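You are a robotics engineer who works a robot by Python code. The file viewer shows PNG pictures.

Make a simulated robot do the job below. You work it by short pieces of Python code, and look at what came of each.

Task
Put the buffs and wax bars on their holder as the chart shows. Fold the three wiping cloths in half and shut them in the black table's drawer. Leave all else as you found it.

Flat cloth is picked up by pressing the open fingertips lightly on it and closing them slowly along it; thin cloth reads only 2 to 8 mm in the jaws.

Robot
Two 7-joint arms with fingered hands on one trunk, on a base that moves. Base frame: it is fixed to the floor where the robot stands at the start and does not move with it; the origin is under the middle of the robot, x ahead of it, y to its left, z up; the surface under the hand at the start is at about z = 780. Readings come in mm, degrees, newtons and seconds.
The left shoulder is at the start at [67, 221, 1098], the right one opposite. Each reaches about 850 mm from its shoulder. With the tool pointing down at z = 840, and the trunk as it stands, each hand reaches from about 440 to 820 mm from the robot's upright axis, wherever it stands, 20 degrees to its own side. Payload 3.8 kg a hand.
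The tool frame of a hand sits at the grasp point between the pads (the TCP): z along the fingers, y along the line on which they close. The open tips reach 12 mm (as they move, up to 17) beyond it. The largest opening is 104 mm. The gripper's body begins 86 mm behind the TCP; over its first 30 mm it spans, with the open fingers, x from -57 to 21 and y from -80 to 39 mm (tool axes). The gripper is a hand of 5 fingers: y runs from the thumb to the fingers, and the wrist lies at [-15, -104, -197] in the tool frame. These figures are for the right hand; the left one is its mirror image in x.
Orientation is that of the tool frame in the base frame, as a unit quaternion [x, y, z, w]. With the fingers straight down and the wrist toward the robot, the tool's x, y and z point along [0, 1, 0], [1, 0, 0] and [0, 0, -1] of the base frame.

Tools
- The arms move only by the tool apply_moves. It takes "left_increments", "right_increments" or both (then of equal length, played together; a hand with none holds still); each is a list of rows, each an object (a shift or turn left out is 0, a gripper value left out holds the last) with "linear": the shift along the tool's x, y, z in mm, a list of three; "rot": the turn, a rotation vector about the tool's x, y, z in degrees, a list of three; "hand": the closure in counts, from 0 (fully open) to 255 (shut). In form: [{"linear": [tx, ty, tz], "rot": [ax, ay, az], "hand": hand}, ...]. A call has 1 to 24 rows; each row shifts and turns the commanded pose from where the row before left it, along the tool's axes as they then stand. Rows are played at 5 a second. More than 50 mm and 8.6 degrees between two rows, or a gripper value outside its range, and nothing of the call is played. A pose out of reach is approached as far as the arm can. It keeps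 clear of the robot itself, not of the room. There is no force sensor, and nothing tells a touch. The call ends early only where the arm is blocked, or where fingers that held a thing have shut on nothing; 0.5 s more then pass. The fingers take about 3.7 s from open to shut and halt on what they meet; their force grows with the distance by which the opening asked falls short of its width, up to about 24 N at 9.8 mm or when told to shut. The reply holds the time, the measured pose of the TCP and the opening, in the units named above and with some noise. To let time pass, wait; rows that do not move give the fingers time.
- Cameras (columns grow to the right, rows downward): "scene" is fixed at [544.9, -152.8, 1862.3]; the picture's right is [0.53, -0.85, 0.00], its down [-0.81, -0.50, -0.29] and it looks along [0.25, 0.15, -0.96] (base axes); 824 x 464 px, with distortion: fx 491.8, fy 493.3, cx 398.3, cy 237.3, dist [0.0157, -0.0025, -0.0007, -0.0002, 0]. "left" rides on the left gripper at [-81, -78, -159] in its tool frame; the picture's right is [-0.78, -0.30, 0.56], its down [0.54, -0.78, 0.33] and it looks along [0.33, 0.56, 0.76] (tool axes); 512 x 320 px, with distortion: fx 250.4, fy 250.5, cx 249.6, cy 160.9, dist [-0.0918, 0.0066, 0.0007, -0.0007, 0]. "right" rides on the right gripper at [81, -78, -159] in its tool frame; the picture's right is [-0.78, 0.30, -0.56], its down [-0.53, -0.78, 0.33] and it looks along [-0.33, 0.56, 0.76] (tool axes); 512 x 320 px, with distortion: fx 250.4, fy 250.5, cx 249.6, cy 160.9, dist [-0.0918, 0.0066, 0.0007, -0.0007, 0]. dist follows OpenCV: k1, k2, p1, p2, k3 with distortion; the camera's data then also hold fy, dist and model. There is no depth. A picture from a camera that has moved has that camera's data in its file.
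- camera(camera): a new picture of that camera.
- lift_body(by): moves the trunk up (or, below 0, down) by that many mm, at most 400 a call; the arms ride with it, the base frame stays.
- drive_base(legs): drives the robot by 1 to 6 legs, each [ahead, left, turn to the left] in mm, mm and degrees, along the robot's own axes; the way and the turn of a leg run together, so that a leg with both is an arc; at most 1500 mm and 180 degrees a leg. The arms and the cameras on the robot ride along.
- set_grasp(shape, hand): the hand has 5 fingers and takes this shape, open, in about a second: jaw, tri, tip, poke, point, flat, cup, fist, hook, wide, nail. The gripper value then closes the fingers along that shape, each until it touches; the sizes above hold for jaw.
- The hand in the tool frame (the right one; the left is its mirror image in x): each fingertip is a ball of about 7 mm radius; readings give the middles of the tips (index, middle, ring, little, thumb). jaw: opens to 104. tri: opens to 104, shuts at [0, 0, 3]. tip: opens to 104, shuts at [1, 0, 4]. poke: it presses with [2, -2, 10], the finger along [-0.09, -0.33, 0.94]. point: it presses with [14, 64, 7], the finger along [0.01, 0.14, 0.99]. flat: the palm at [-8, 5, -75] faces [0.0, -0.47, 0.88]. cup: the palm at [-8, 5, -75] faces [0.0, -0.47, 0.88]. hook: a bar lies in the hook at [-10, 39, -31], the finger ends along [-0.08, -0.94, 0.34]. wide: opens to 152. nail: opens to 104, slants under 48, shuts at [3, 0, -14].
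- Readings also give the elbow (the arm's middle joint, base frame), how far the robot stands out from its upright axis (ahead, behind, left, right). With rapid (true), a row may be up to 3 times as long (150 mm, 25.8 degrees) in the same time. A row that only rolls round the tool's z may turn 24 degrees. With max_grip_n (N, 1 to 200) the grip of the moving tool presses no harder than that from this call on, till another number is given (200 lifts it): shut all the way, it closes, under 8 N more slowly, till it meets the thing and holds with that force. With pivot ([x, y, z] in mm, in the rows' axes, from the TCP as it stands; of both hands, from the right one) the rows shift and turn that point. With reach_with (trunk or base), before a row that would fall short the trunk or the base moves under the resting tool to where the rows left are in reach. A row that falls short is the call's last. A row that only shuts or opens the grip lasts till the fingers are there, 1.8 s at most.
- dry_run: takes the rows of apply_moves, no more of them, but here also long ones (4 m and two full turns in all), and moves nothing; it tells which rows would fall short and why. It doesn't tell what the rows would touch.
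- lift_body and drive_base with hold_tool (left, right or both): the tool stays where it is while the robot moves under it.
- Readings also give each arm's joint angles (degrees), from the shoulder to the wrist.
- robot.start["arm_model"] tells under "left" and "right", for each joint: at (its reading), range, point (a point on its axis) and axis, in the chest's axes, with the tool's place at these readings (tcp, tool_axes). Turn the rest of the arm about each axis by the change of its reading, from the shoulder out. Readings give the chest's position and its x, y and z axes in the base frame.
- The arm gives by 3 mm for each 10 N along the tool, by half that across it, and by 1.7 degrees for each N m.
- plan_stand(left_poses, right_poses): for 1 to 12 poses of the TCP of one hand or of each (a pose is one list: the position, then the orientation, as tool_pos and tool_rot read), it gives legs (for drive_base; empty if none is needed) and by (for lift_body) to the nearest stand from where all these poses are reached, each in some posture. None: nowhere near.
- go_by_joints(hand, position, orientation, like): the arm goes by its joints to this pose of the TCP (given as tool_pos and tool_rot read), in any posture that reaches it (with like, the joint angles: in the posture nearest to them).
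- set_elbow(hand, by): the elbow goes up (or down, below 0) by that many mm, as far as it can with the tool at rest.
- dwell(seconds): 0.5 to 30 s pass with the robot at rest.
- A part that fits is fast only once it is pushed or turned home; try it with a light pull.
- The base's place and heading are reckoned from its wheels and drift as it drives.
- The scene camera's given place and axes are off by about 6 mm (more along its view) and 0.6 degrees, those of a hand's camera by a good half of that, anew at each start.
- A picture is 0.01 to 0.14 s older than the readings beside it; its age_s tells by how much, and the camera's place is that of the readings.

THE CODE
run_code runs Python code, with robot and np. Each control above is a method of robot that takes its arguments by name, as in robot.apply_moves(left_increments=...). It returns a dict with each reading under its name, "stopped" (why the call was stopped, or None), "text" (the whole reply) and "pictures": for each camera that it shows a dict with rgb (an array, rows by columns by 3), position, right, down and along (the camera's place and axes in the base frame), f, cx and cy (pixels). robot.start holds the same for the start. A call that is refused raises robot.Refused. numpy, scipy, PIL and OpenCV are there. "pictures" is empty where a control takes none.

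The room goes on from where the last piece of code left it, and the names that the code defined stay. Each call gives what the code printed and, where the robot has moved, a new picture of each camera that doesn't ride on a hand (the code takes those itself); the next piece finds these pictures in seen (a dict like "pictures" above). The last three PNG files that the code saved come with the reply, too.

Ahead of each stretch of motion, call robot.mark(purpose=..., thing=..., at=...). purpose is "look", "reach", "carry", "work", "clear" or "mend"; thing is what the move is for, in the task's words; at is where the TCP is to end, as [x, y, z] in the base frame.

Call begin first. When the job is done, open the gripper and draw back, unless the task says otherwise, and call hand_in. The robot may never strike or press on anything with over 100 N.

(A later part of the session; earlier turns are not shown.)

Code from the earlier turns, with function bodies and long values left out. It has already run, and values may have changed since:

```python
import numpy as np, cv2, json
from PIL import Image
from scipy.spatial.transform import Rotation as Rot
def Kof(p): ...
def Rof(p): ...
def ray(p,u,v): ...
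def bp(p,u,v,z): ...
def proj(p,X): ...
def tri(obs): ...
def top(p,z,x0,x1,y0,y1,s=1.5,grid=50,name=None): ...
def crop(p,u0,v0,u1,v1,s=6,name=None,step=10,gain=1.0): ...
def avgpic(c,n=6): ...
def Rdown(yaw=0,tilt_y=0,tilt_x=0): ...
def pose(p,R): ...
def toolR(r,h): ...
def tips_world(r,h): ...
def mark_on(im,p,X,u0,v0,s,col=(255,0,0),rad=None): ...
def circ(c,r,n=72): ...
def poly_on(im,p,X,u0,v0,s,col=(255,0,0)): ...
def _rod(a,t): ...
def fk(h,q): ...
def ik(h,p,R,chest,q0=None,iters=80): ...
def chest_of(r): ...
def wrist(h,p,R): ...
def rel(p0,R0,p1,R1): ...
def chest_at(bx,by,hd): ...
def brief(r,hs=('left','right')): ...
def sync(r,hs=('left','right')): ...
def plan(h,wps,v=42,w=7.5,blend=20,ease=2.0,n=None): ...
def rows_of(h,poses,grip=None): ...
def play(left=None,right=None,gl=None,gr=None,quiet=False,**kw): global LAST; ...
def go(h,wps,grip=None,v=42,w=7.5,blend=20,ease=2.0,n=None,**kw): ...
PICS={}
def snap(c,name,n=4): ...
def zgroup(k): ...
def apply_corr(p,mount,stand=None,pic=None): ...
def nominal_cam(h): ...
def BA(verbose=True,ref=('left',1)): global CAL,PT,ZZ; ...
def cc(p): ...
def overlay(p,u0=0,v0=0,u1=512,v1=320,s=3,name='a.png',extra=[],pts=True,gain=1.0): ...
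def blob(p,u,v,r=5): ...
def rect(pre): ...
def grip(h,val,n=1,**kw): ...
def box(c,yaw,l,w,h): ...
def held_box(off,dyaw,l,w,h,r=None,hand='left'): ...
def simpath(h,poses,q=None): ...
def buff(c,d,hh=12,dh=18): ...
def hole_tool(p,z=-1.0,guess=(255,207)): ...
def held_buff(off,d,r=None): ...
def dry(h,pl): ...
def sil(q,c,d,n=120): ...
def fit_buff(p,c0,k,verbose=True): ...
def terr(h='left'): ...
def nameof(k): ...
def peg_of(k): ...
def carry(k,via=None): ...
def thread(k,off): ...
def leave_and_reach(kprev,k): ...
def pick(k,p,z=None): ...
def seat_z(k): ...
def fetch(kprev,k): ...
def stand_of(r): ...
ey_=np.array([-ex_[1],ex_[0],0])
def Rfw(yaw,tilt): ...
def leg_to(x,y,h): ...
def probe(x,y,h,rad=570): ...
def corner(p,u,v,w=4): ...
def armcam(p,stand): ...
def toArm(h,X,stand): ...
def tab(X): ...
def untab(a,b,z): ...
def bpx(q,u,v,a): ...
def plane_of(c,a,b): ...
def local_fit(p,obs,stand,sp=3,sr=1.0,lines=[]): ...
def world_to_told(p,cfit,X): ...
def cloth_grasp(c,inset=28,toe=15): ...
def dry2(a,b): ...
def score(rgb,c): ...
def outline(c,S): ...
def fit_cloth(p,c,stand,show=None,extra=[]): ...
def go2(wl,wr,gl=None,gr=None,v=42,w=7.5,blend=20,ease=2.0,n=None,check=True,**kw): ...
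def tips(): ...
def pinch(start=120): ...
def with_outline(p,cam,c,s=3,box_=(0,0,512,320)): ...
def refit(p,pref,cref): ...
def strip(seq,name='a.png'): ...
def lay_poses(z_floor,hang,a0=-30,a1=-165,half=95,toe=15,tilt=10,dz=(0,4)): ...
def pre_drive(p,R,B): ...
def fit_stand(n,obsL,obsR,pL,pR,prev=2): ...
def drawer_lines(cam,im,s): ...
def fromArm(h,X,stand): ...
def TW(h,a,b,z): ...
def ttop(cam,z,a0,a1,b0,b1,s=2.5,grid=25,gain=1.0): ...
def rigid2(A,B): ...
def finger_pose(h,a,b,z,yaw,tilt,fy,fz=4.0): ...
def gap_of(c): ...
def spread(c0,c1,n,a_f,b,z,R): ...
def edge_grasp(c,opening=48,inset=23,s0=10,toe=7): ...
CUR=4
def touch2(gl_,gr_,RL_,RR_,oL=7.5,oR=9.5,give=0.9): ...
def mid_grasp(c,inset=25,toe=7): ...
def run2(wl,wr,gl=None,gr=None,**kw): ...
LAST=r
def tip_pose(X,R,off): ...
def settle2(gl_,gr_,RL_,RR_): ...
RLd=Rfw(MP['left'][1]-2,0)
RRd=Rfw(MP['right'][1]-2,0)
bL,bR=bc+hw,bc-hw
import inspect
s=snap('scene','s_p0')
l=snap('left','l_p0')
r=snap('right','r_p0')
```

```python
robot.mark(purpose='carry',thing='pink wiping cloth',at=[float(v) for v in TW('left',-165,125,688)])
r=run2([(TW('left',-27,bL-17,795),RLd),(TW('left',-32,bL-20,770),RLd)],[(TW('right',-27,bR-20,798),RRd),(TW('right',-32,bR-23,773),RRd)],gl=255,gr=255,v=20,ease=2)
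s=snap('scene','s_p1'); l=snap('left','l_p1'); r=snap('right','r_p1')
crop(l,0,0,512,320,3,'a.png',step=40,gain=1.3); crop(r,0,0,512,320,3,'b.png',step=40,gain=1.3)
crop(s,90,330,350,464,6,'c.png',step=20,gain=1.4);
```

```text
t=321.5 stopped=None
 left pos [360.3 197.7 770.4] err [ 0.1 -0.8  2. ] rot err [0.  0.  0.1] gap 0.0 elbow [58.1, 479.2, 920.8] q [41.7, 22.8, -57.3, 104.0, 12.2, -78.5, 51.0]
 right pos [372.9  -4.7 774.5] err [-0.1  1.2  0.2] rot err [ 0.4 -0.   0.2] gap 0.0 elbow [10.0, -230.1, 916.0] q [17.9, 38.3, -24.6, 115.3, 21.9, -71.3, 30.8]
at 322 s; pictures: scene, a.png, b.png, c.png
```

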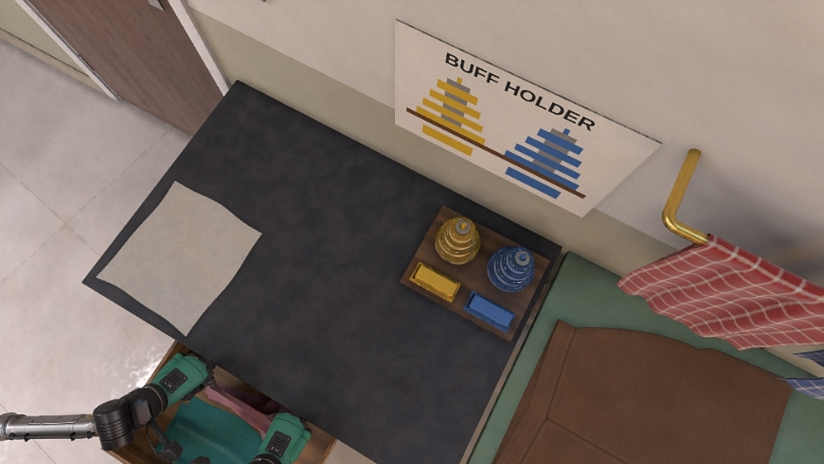

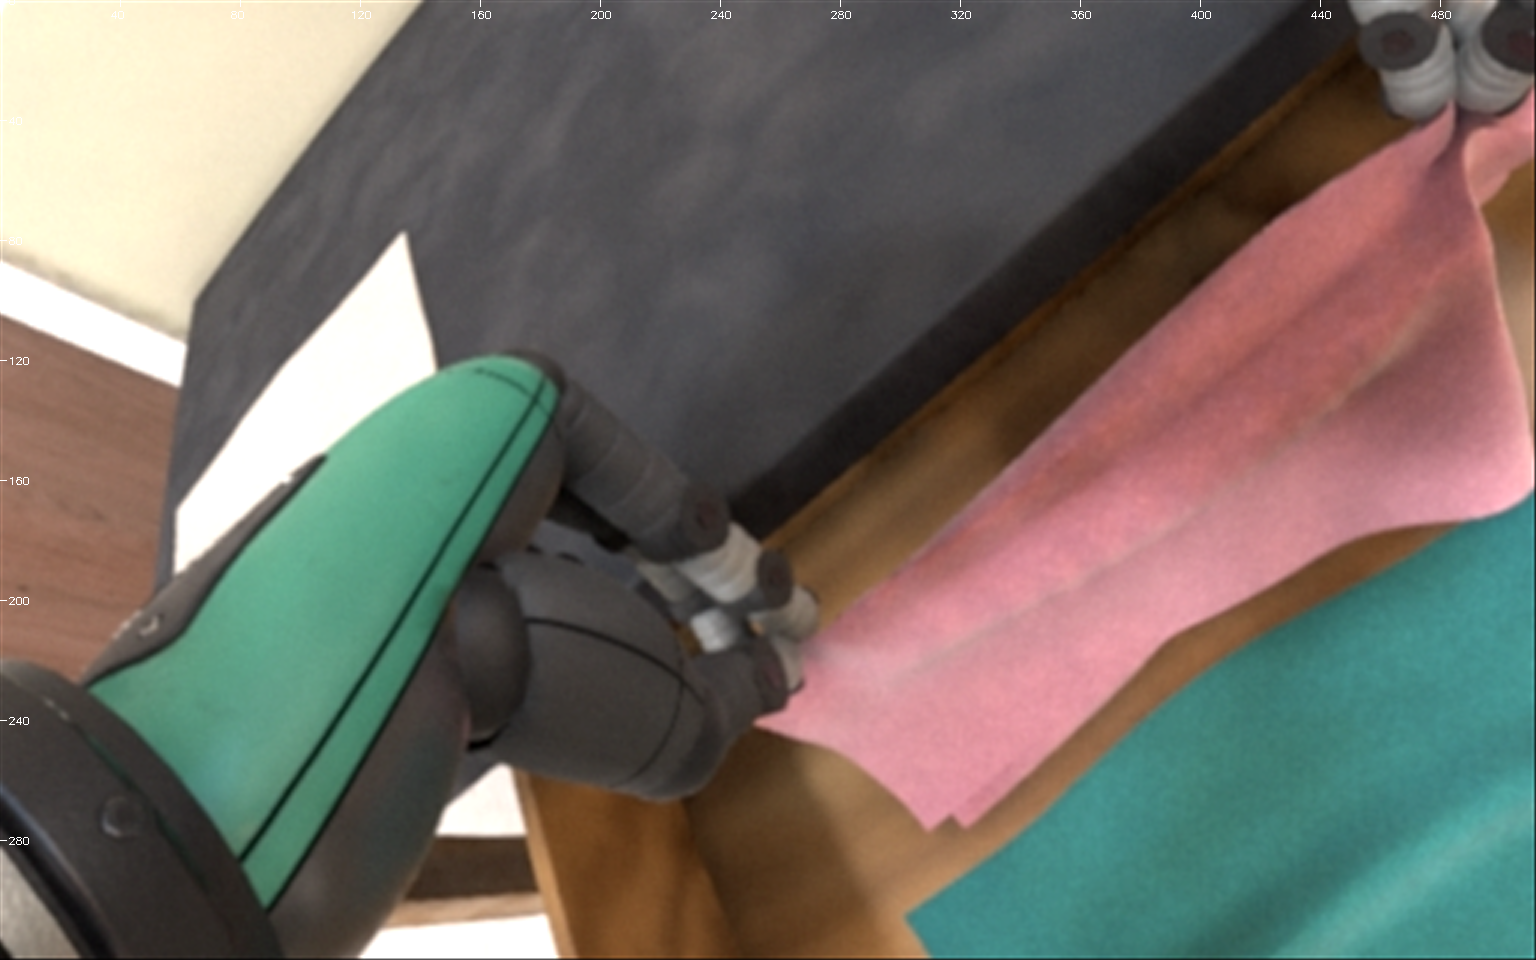

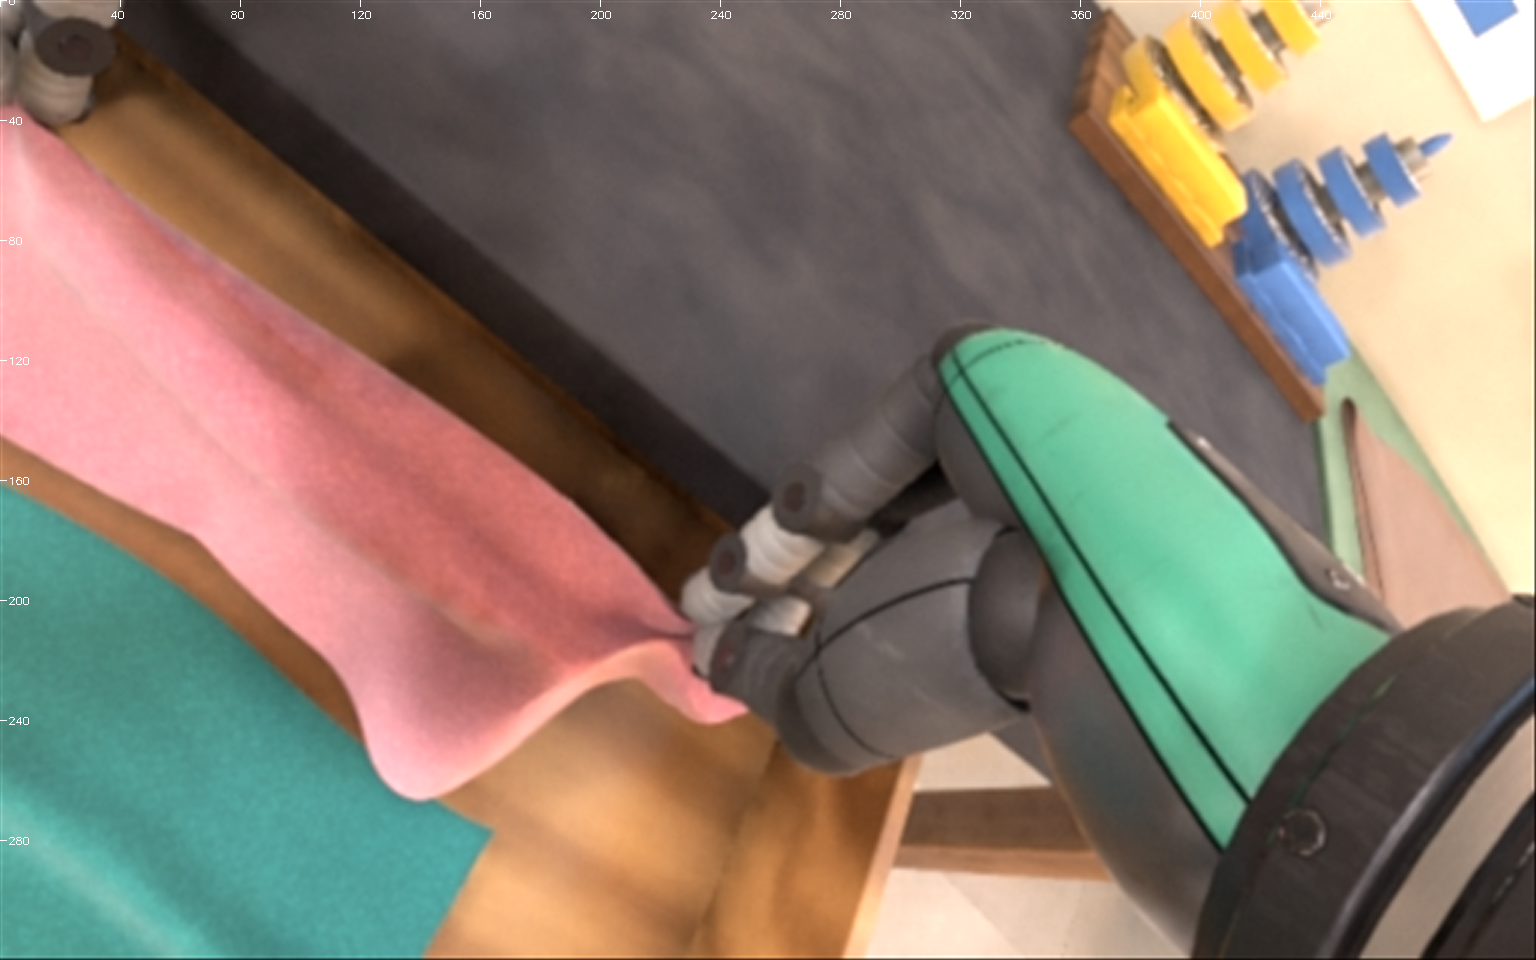

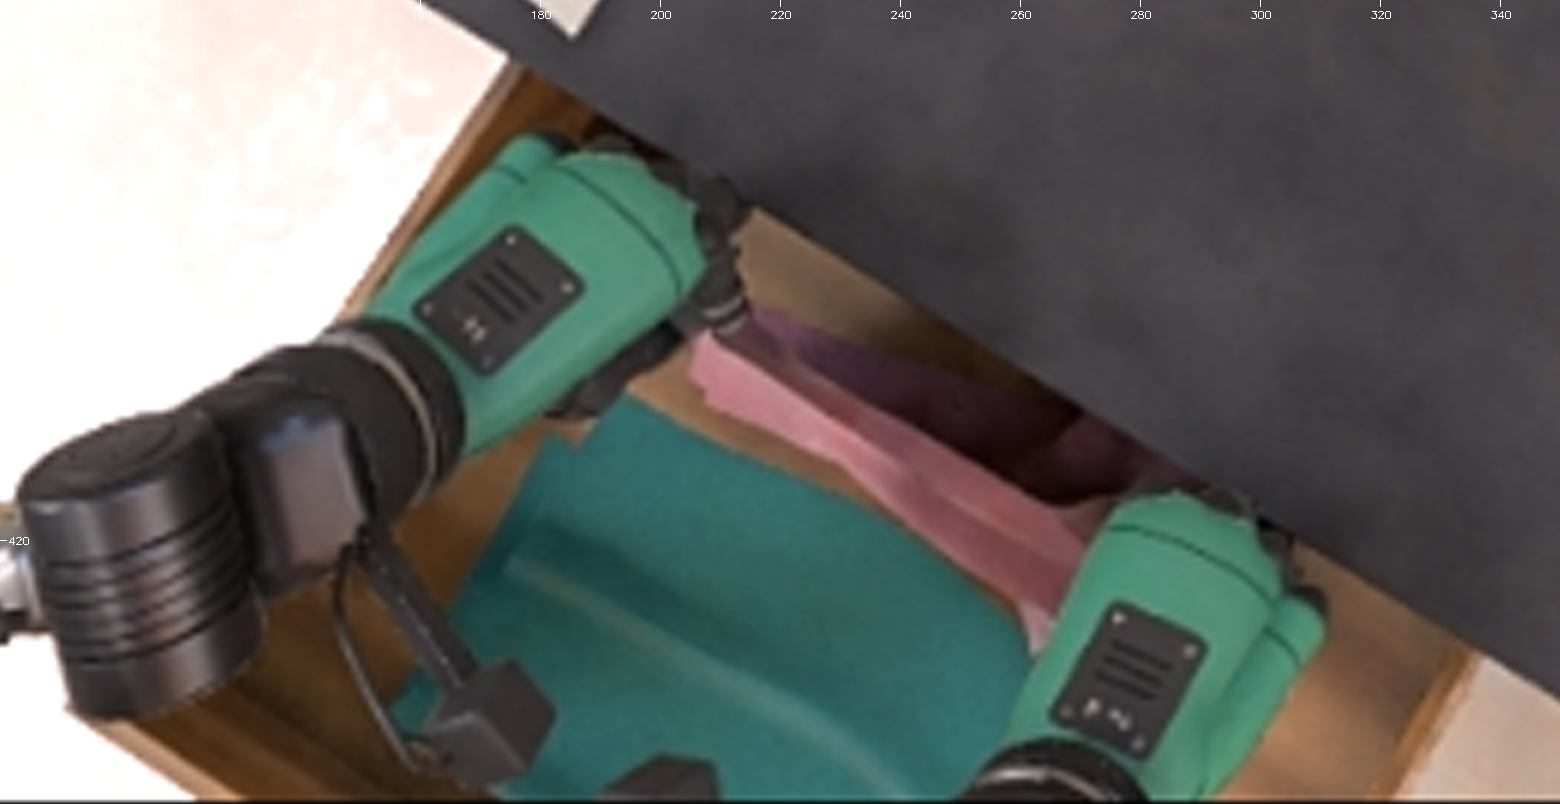

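```python
def lean(R,t): return Rot.from_rotvec(np.array(ey_)*np.radians(-t))*R
path=[(-50,-18,789,0),(-82,-10,773,-2),(-122,0,745,-7),(-165,10,711,-12),(-197,15,691,-15)]
wl=[(TW('left',a,bL+db,z),lean(RLd,t)) for a,db,z,t in path]
wr=[(TW('right',a,bR-3+db,z+2.5),lean(RRd,t)) for a,db,z,t in path]
r=run2(wl,wr,gl=255,gr=255,v=20,ease=2,blend=12)
s=snap('scene','s_p2'); l=snap('left','l_p2'); r=snap('right','r_p2')
crop(l,0,0,512,320,3,'a.png',step=40,gain=1.3); crop(r,0,0,512,320,3,'b.png',step=40,gain=1.3)
crop(s,90,330,350,464,6,'c.png',step=20,gain=1.4);
```

```text
t=325.1 stopped=None
 left pos [194.  224.1 691. ] err [ 0.4 -1.2  1.4] rot err [-0.2 -0.2 -0.2] gap 0.0 elbow [-30.1, 531.0, 905.0] q [24.2, 35.4, -60.5, 119.7, 13.5, -80.7, 57.4]
 right pos [206.3  20.9 694.6] err [-0.3  0.6  0.2] rot err [ 0.2 -0.1  0.1] gap 0.0 elbow [-68.1, -246.2, 914.0] q [-1.3, 41.3, -30.1, 127.1, 15.7, -76.0, 40.8]
at 325 s; pictures: scene, a.png, b.png, c.png
```

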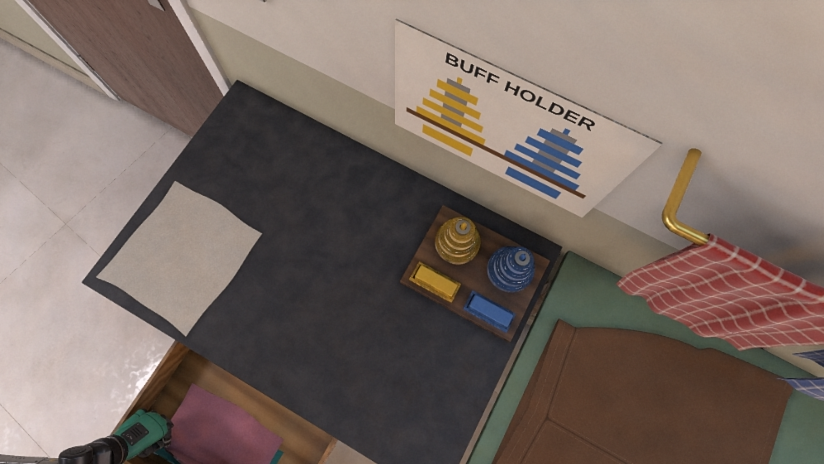

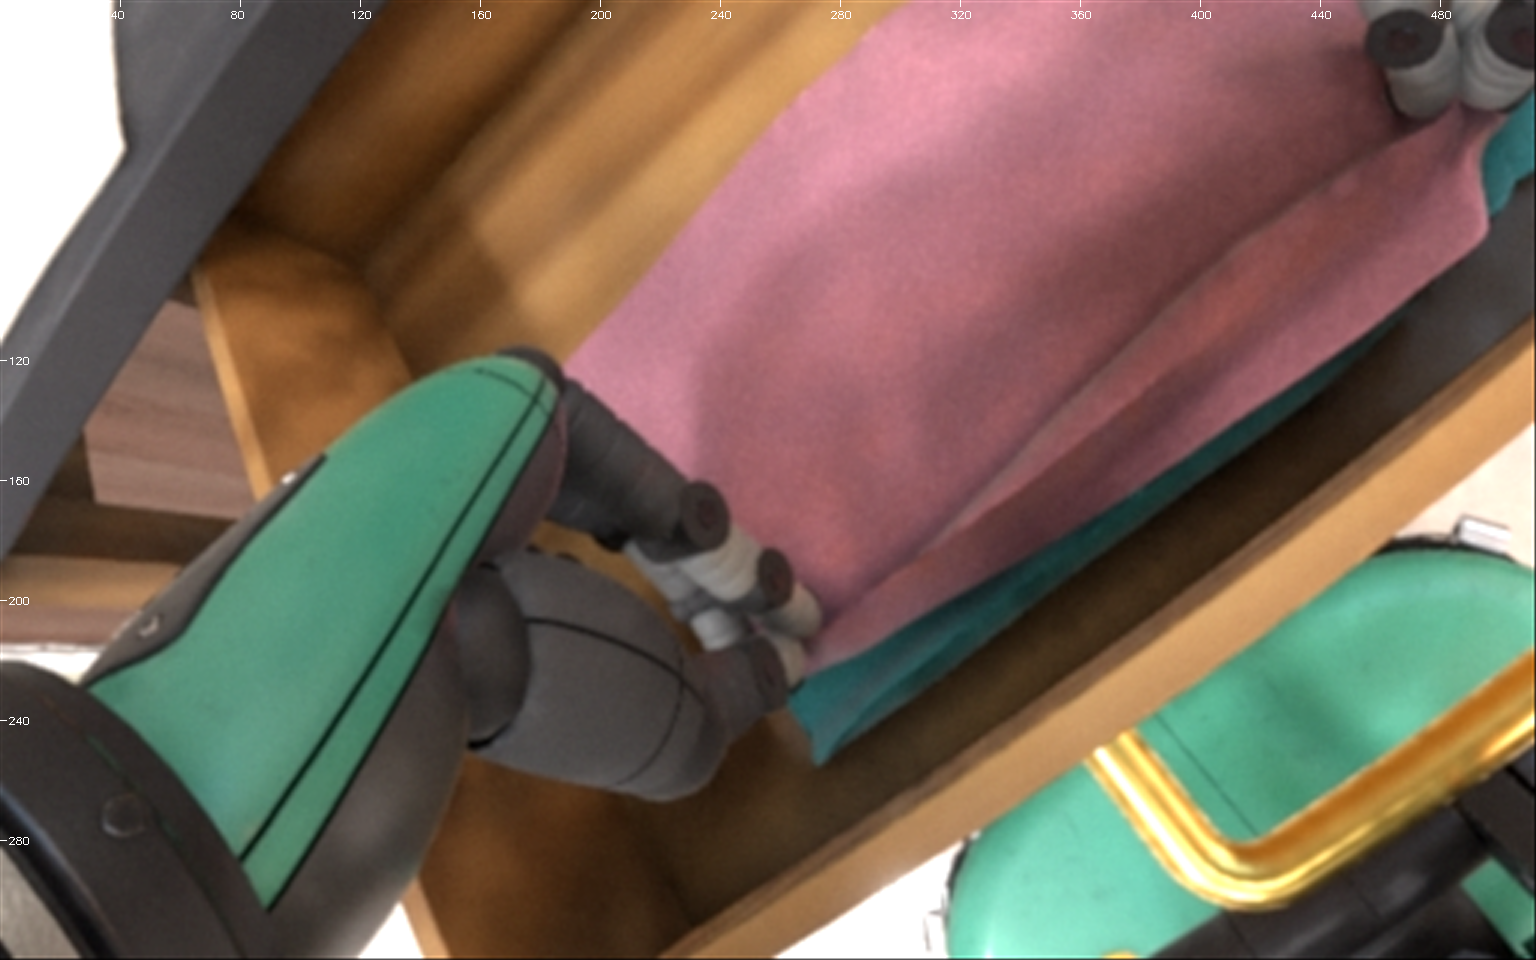

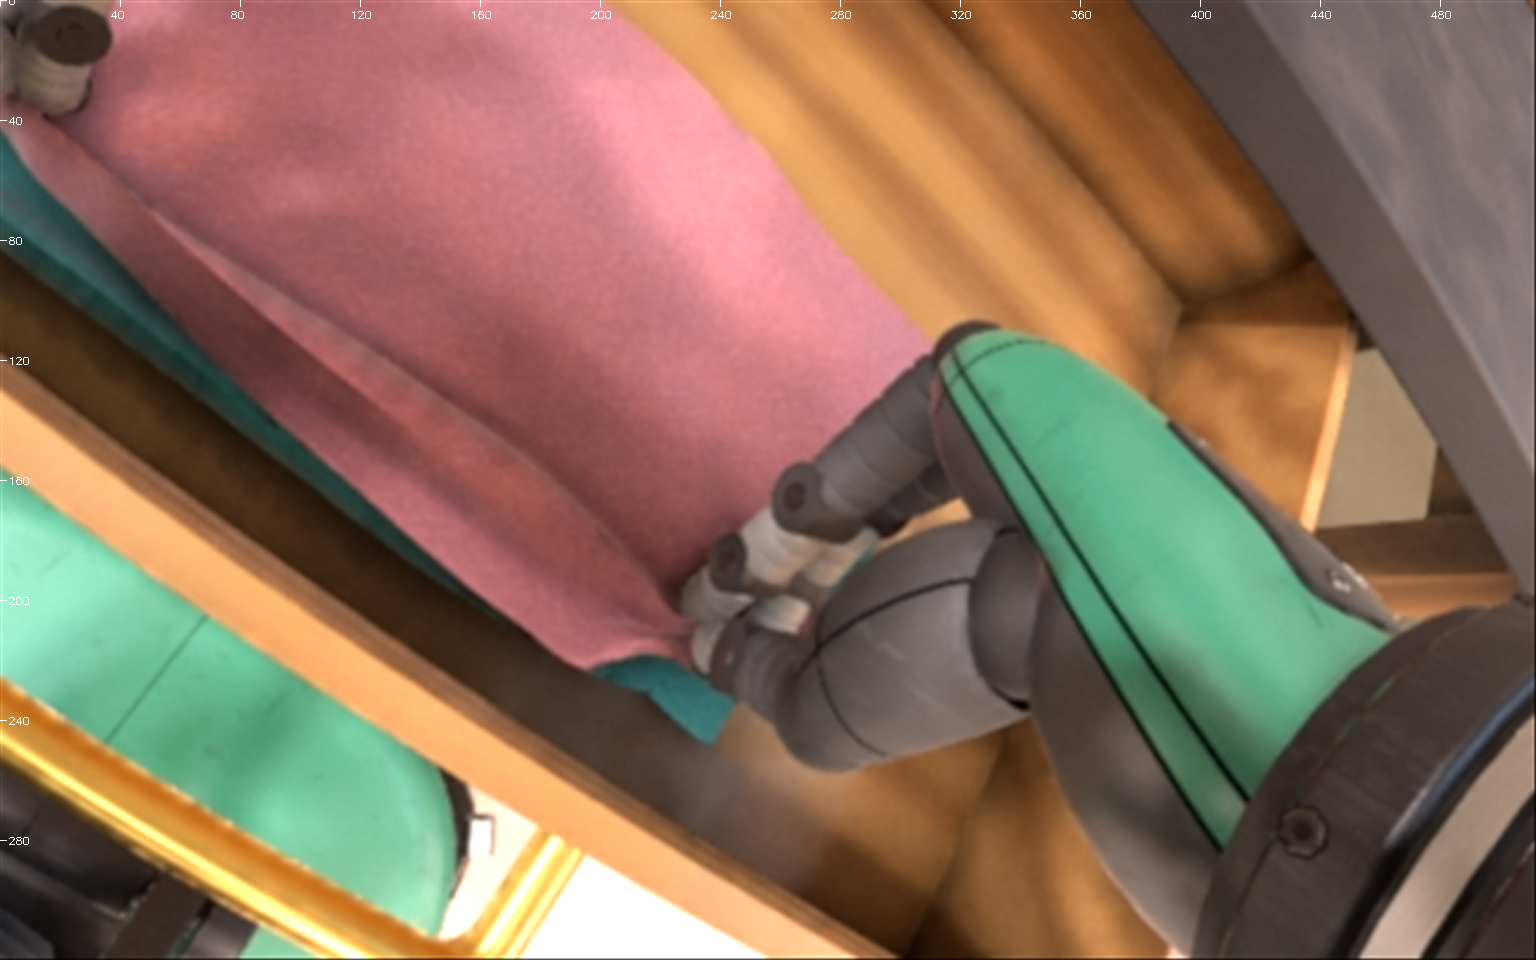

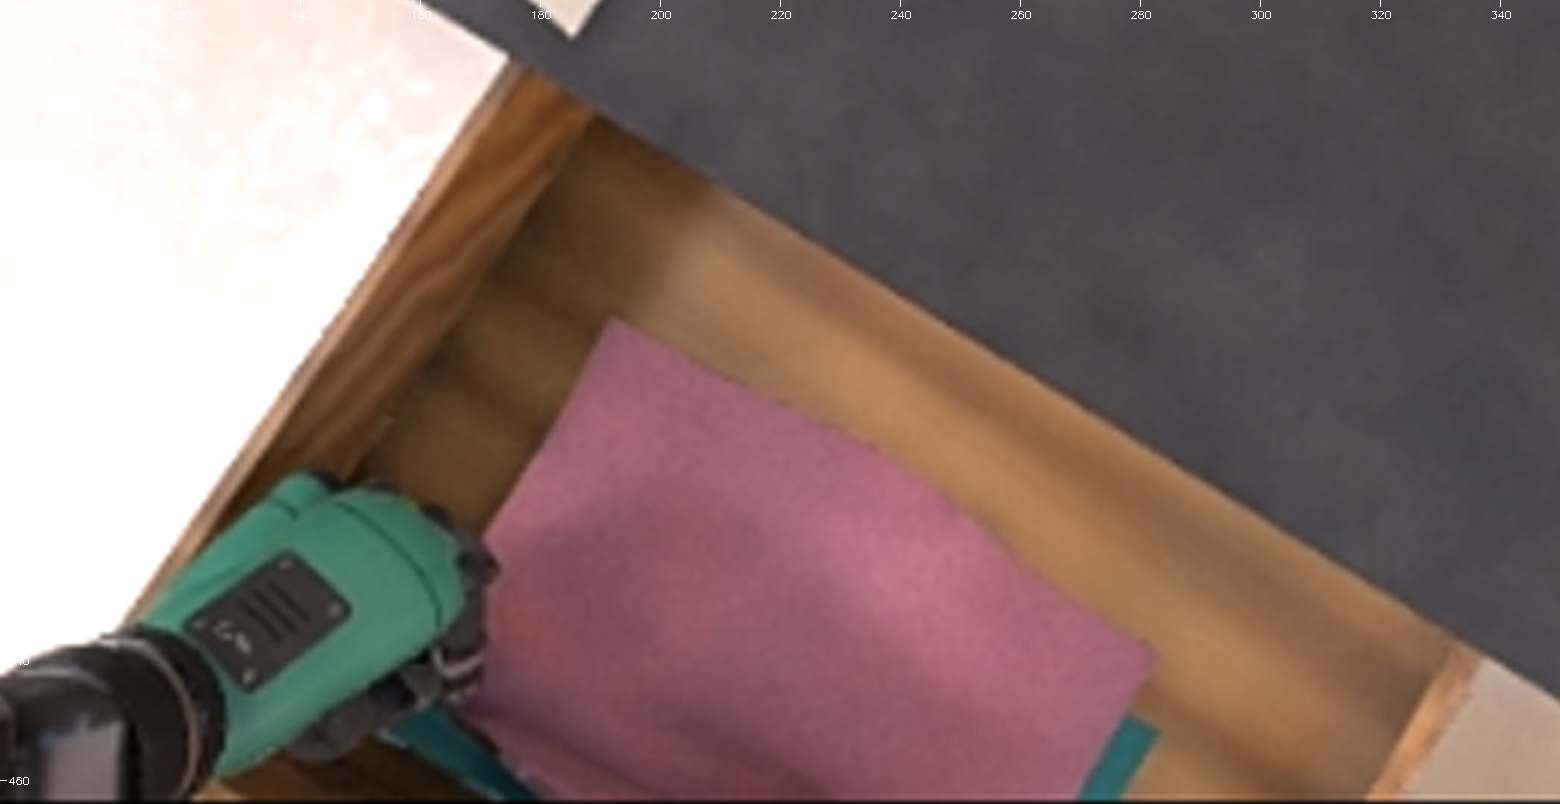

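```python
ims=[ttop(cc(PICS['s_p2']),676,-270,-10,-150,200,s=2.2,gain=1.4),ttop(armcam(PICS['l_p2'],CUR),680,-270,-10,-150,200,s=2.2,gain=1.2),ttop(armcam(PICS['r_p2'],CUR),680,-270,-10,-150,200,s=2.2,gain=1.2)]
Image.fromarray(ims[0]).save('a.png'); Image.fromarray(np.hstack(ims[1:])).save('b.png')
cl,cr=armcam(PICS['l_p2'],CUR),armcam(PICS['r_p2'],CUR)
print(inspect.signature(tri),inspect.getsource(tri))
```

```text
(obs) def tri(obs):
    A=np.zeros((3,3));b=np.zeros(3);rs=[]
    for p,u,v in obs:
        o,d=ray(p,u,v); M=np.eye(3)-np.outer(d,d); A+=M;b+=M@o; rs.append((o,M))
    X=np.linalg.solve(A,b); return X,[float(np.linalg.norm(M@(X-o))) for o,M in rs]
at 325 s; pictures: a.png, b.png
```

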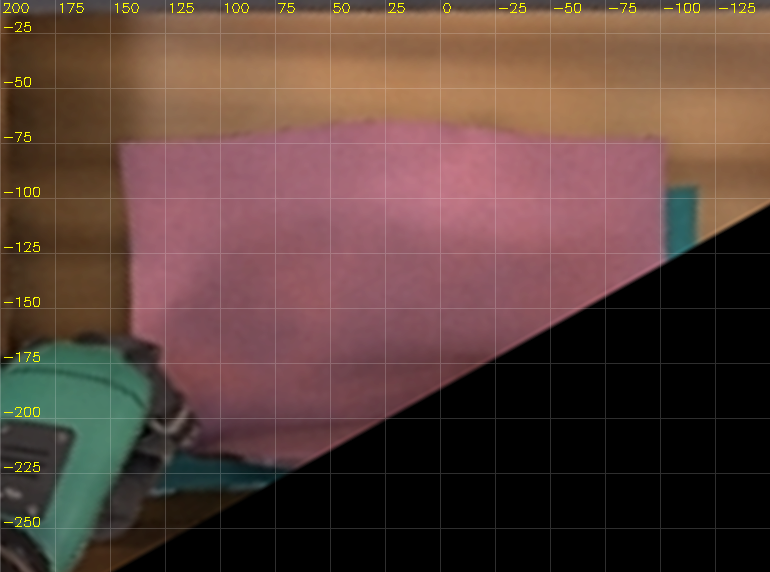

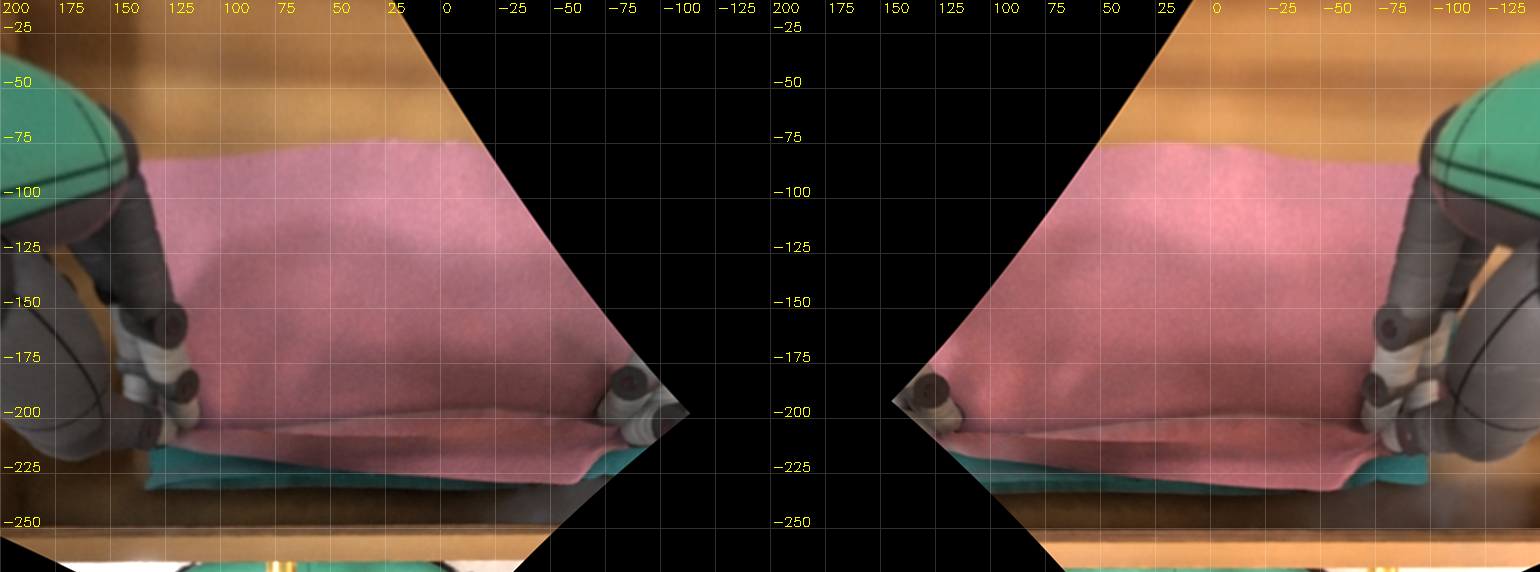

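```python
robot.mark(purpose='mend',thing='pink wiping cloth',at=[float(v) for v in TW('left',-140,120,762)])
path=[(-175,13,728,-12),(-140,10,762,-8)]
wl=[(TW('left',a,bL+db,z),lean(RLd,t)) for a,db,z,t in path]
wr=[(TW('right',a,bR-3+db,z+2.5),lean(RRd,t)) for a,db,z,t in path]
r=run2(wl,wr,gl=255,gr=255,v=22,ease=2,blend=12)
s=snap('scene','s_p3'); l=snap('left','l_p3'); r=snap('right','r_p3')
crop(l,0,0,512,320,3,'a.png',step=40,gain=1.3); crop(r,0,0,512,320,3,'b.png',step=40,gain=1.3)
crop(s,90,330,350,464,6,'c.png',step=20,gain=1.4);
```

```text
t=327.0 stopped=None
 left pos [250.5 222.5 761.1] err [-0.4 -0.6  0.6] rot err [-0.2  0.3  0.1] gap 0.0 elbow [6.0, 523.8, 915.0] q [31.9, 33.0, -57.0, 122.2, 15.5, -86.6, 55.3]
 right pos [263.1  19.3 765.5] err [-0.5  1.  -0.1] rot err [ 0.2  0.  -0.1] gap 0.0 elbow [-35.2, -243.1, 915.1] q [6.7, 40.9, -26.1, 130.6, 19.1, -81.4, 38.8]
at 327 s; pictures: scene, a.png, b.png, c.png
```

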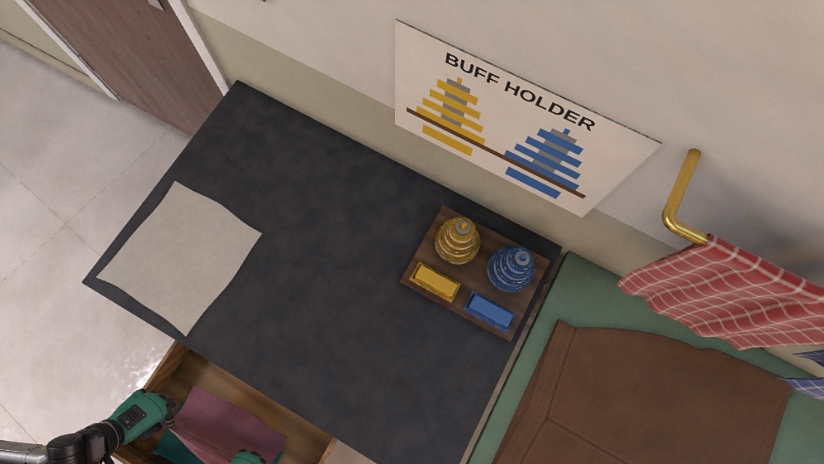

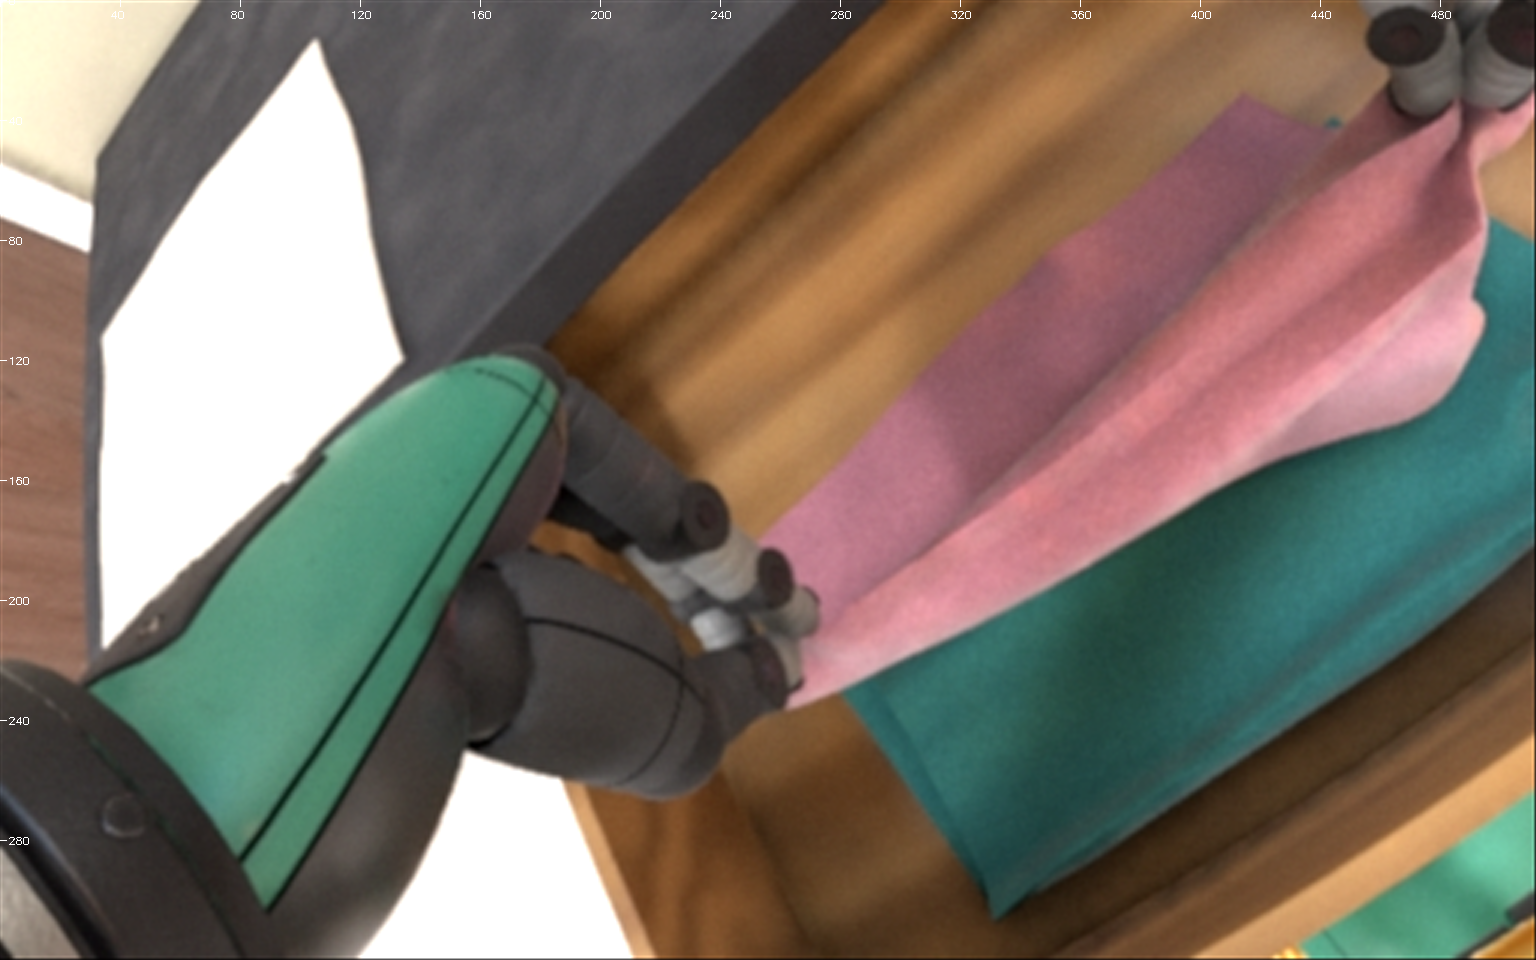

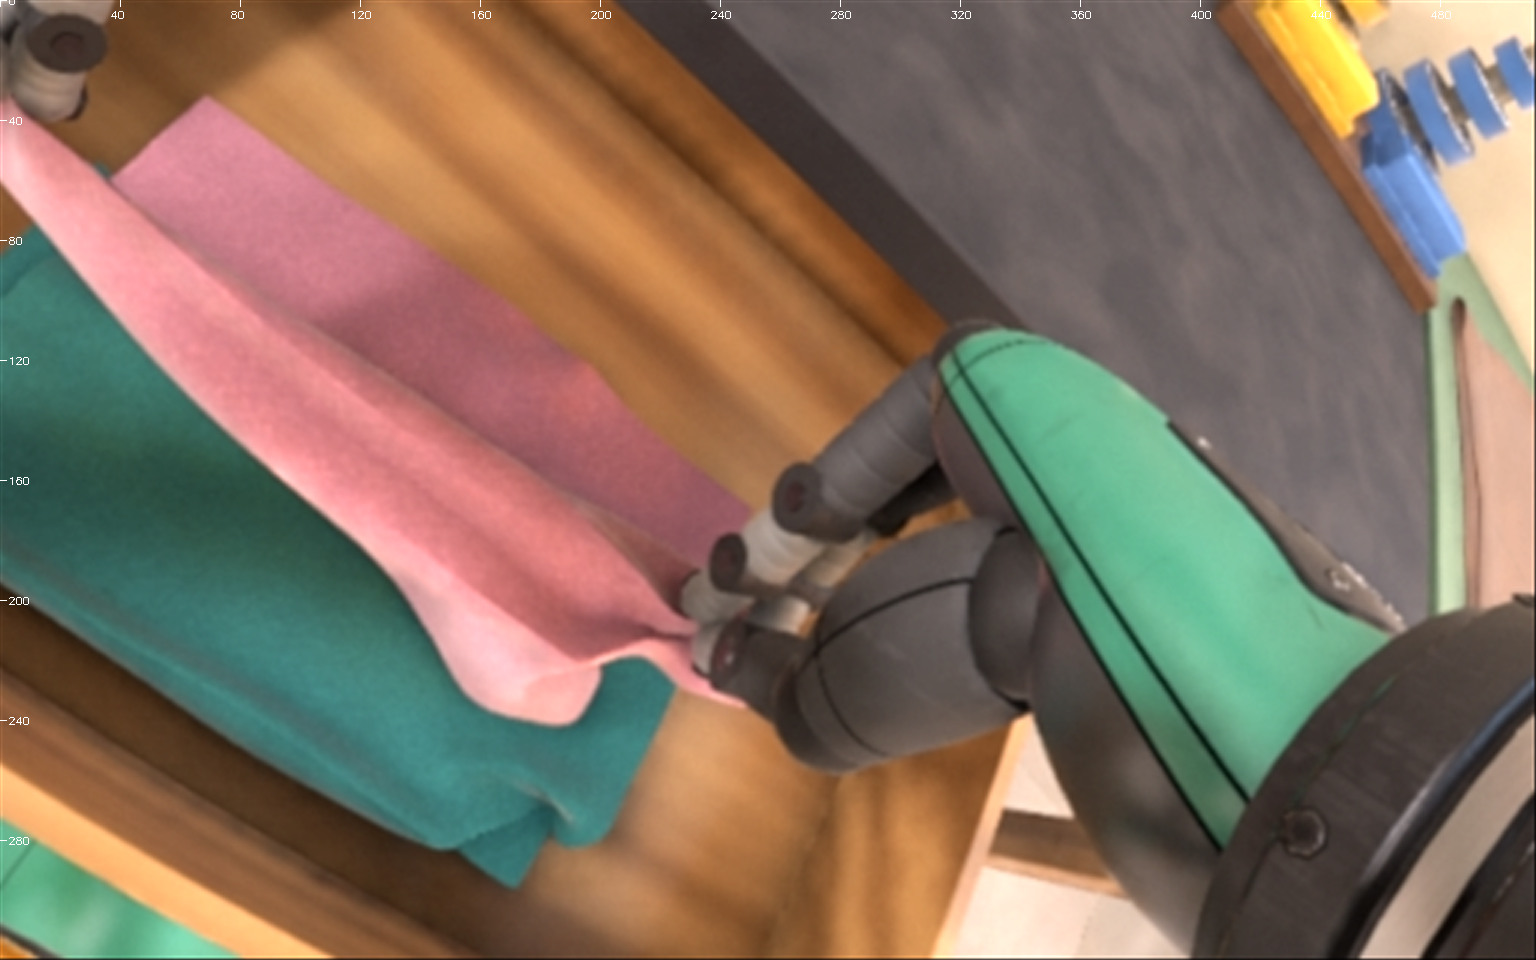

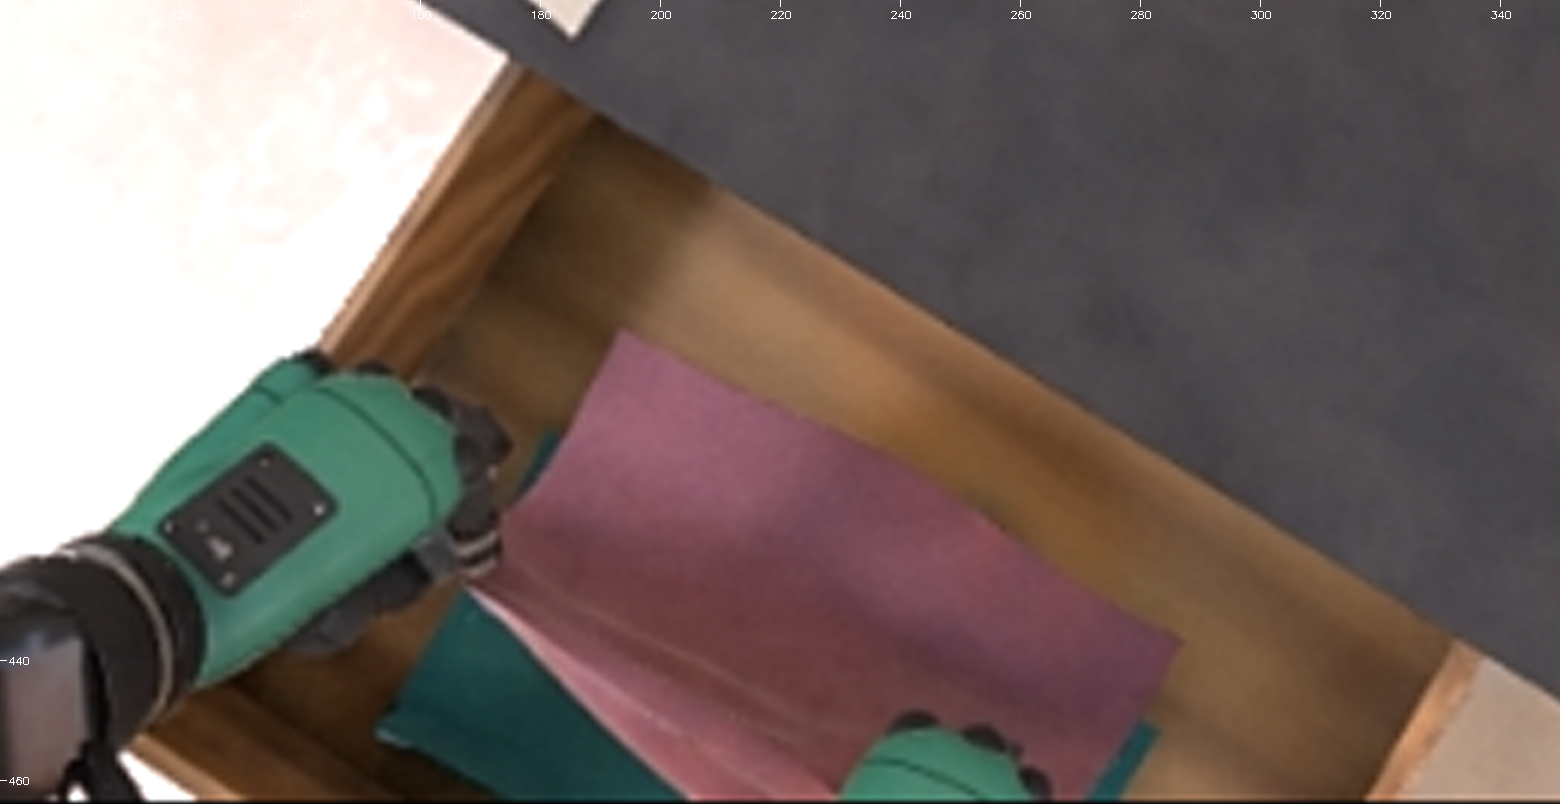

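```python
cl,cr=armcam(PICS['l_p3'],CUR),armcam(PICS['r_p3'],CUR)
ims=[ttop(cl,674,-270,-10,-150,200,s=2.2,gain=1.2),ttop(cr,674,-270,-10,-150,200,s=2.2,gain=1.2)]
Image.fromarray(np.hstack(ims)).save('a.png')
crop(PICS['l_p3'],400,10,512,180,7,'b.png',step=10,gain=1.3); crop(PICS['r_p3'],110,150,270,300,7,'c.png',step=10,gain=1.3)
for (ul,vl),(ur,vr) in [((494,105),(190,240)),((478,136),(158,234)),((415,32),(262,181))]:
    X,e=tri([(cl,ul,vl),(cr,ur,vr)]); print(np.round(tab(X)),np.round(e,1))
```

```text
[-177.  -84.  685.] [1. 1.]
[-188.  -54.  687.] [1.1 1.1]
[   1. -182.  537.] [2.3 2.3]
at 327 s; pictures: a.png, b.png, c.png
```

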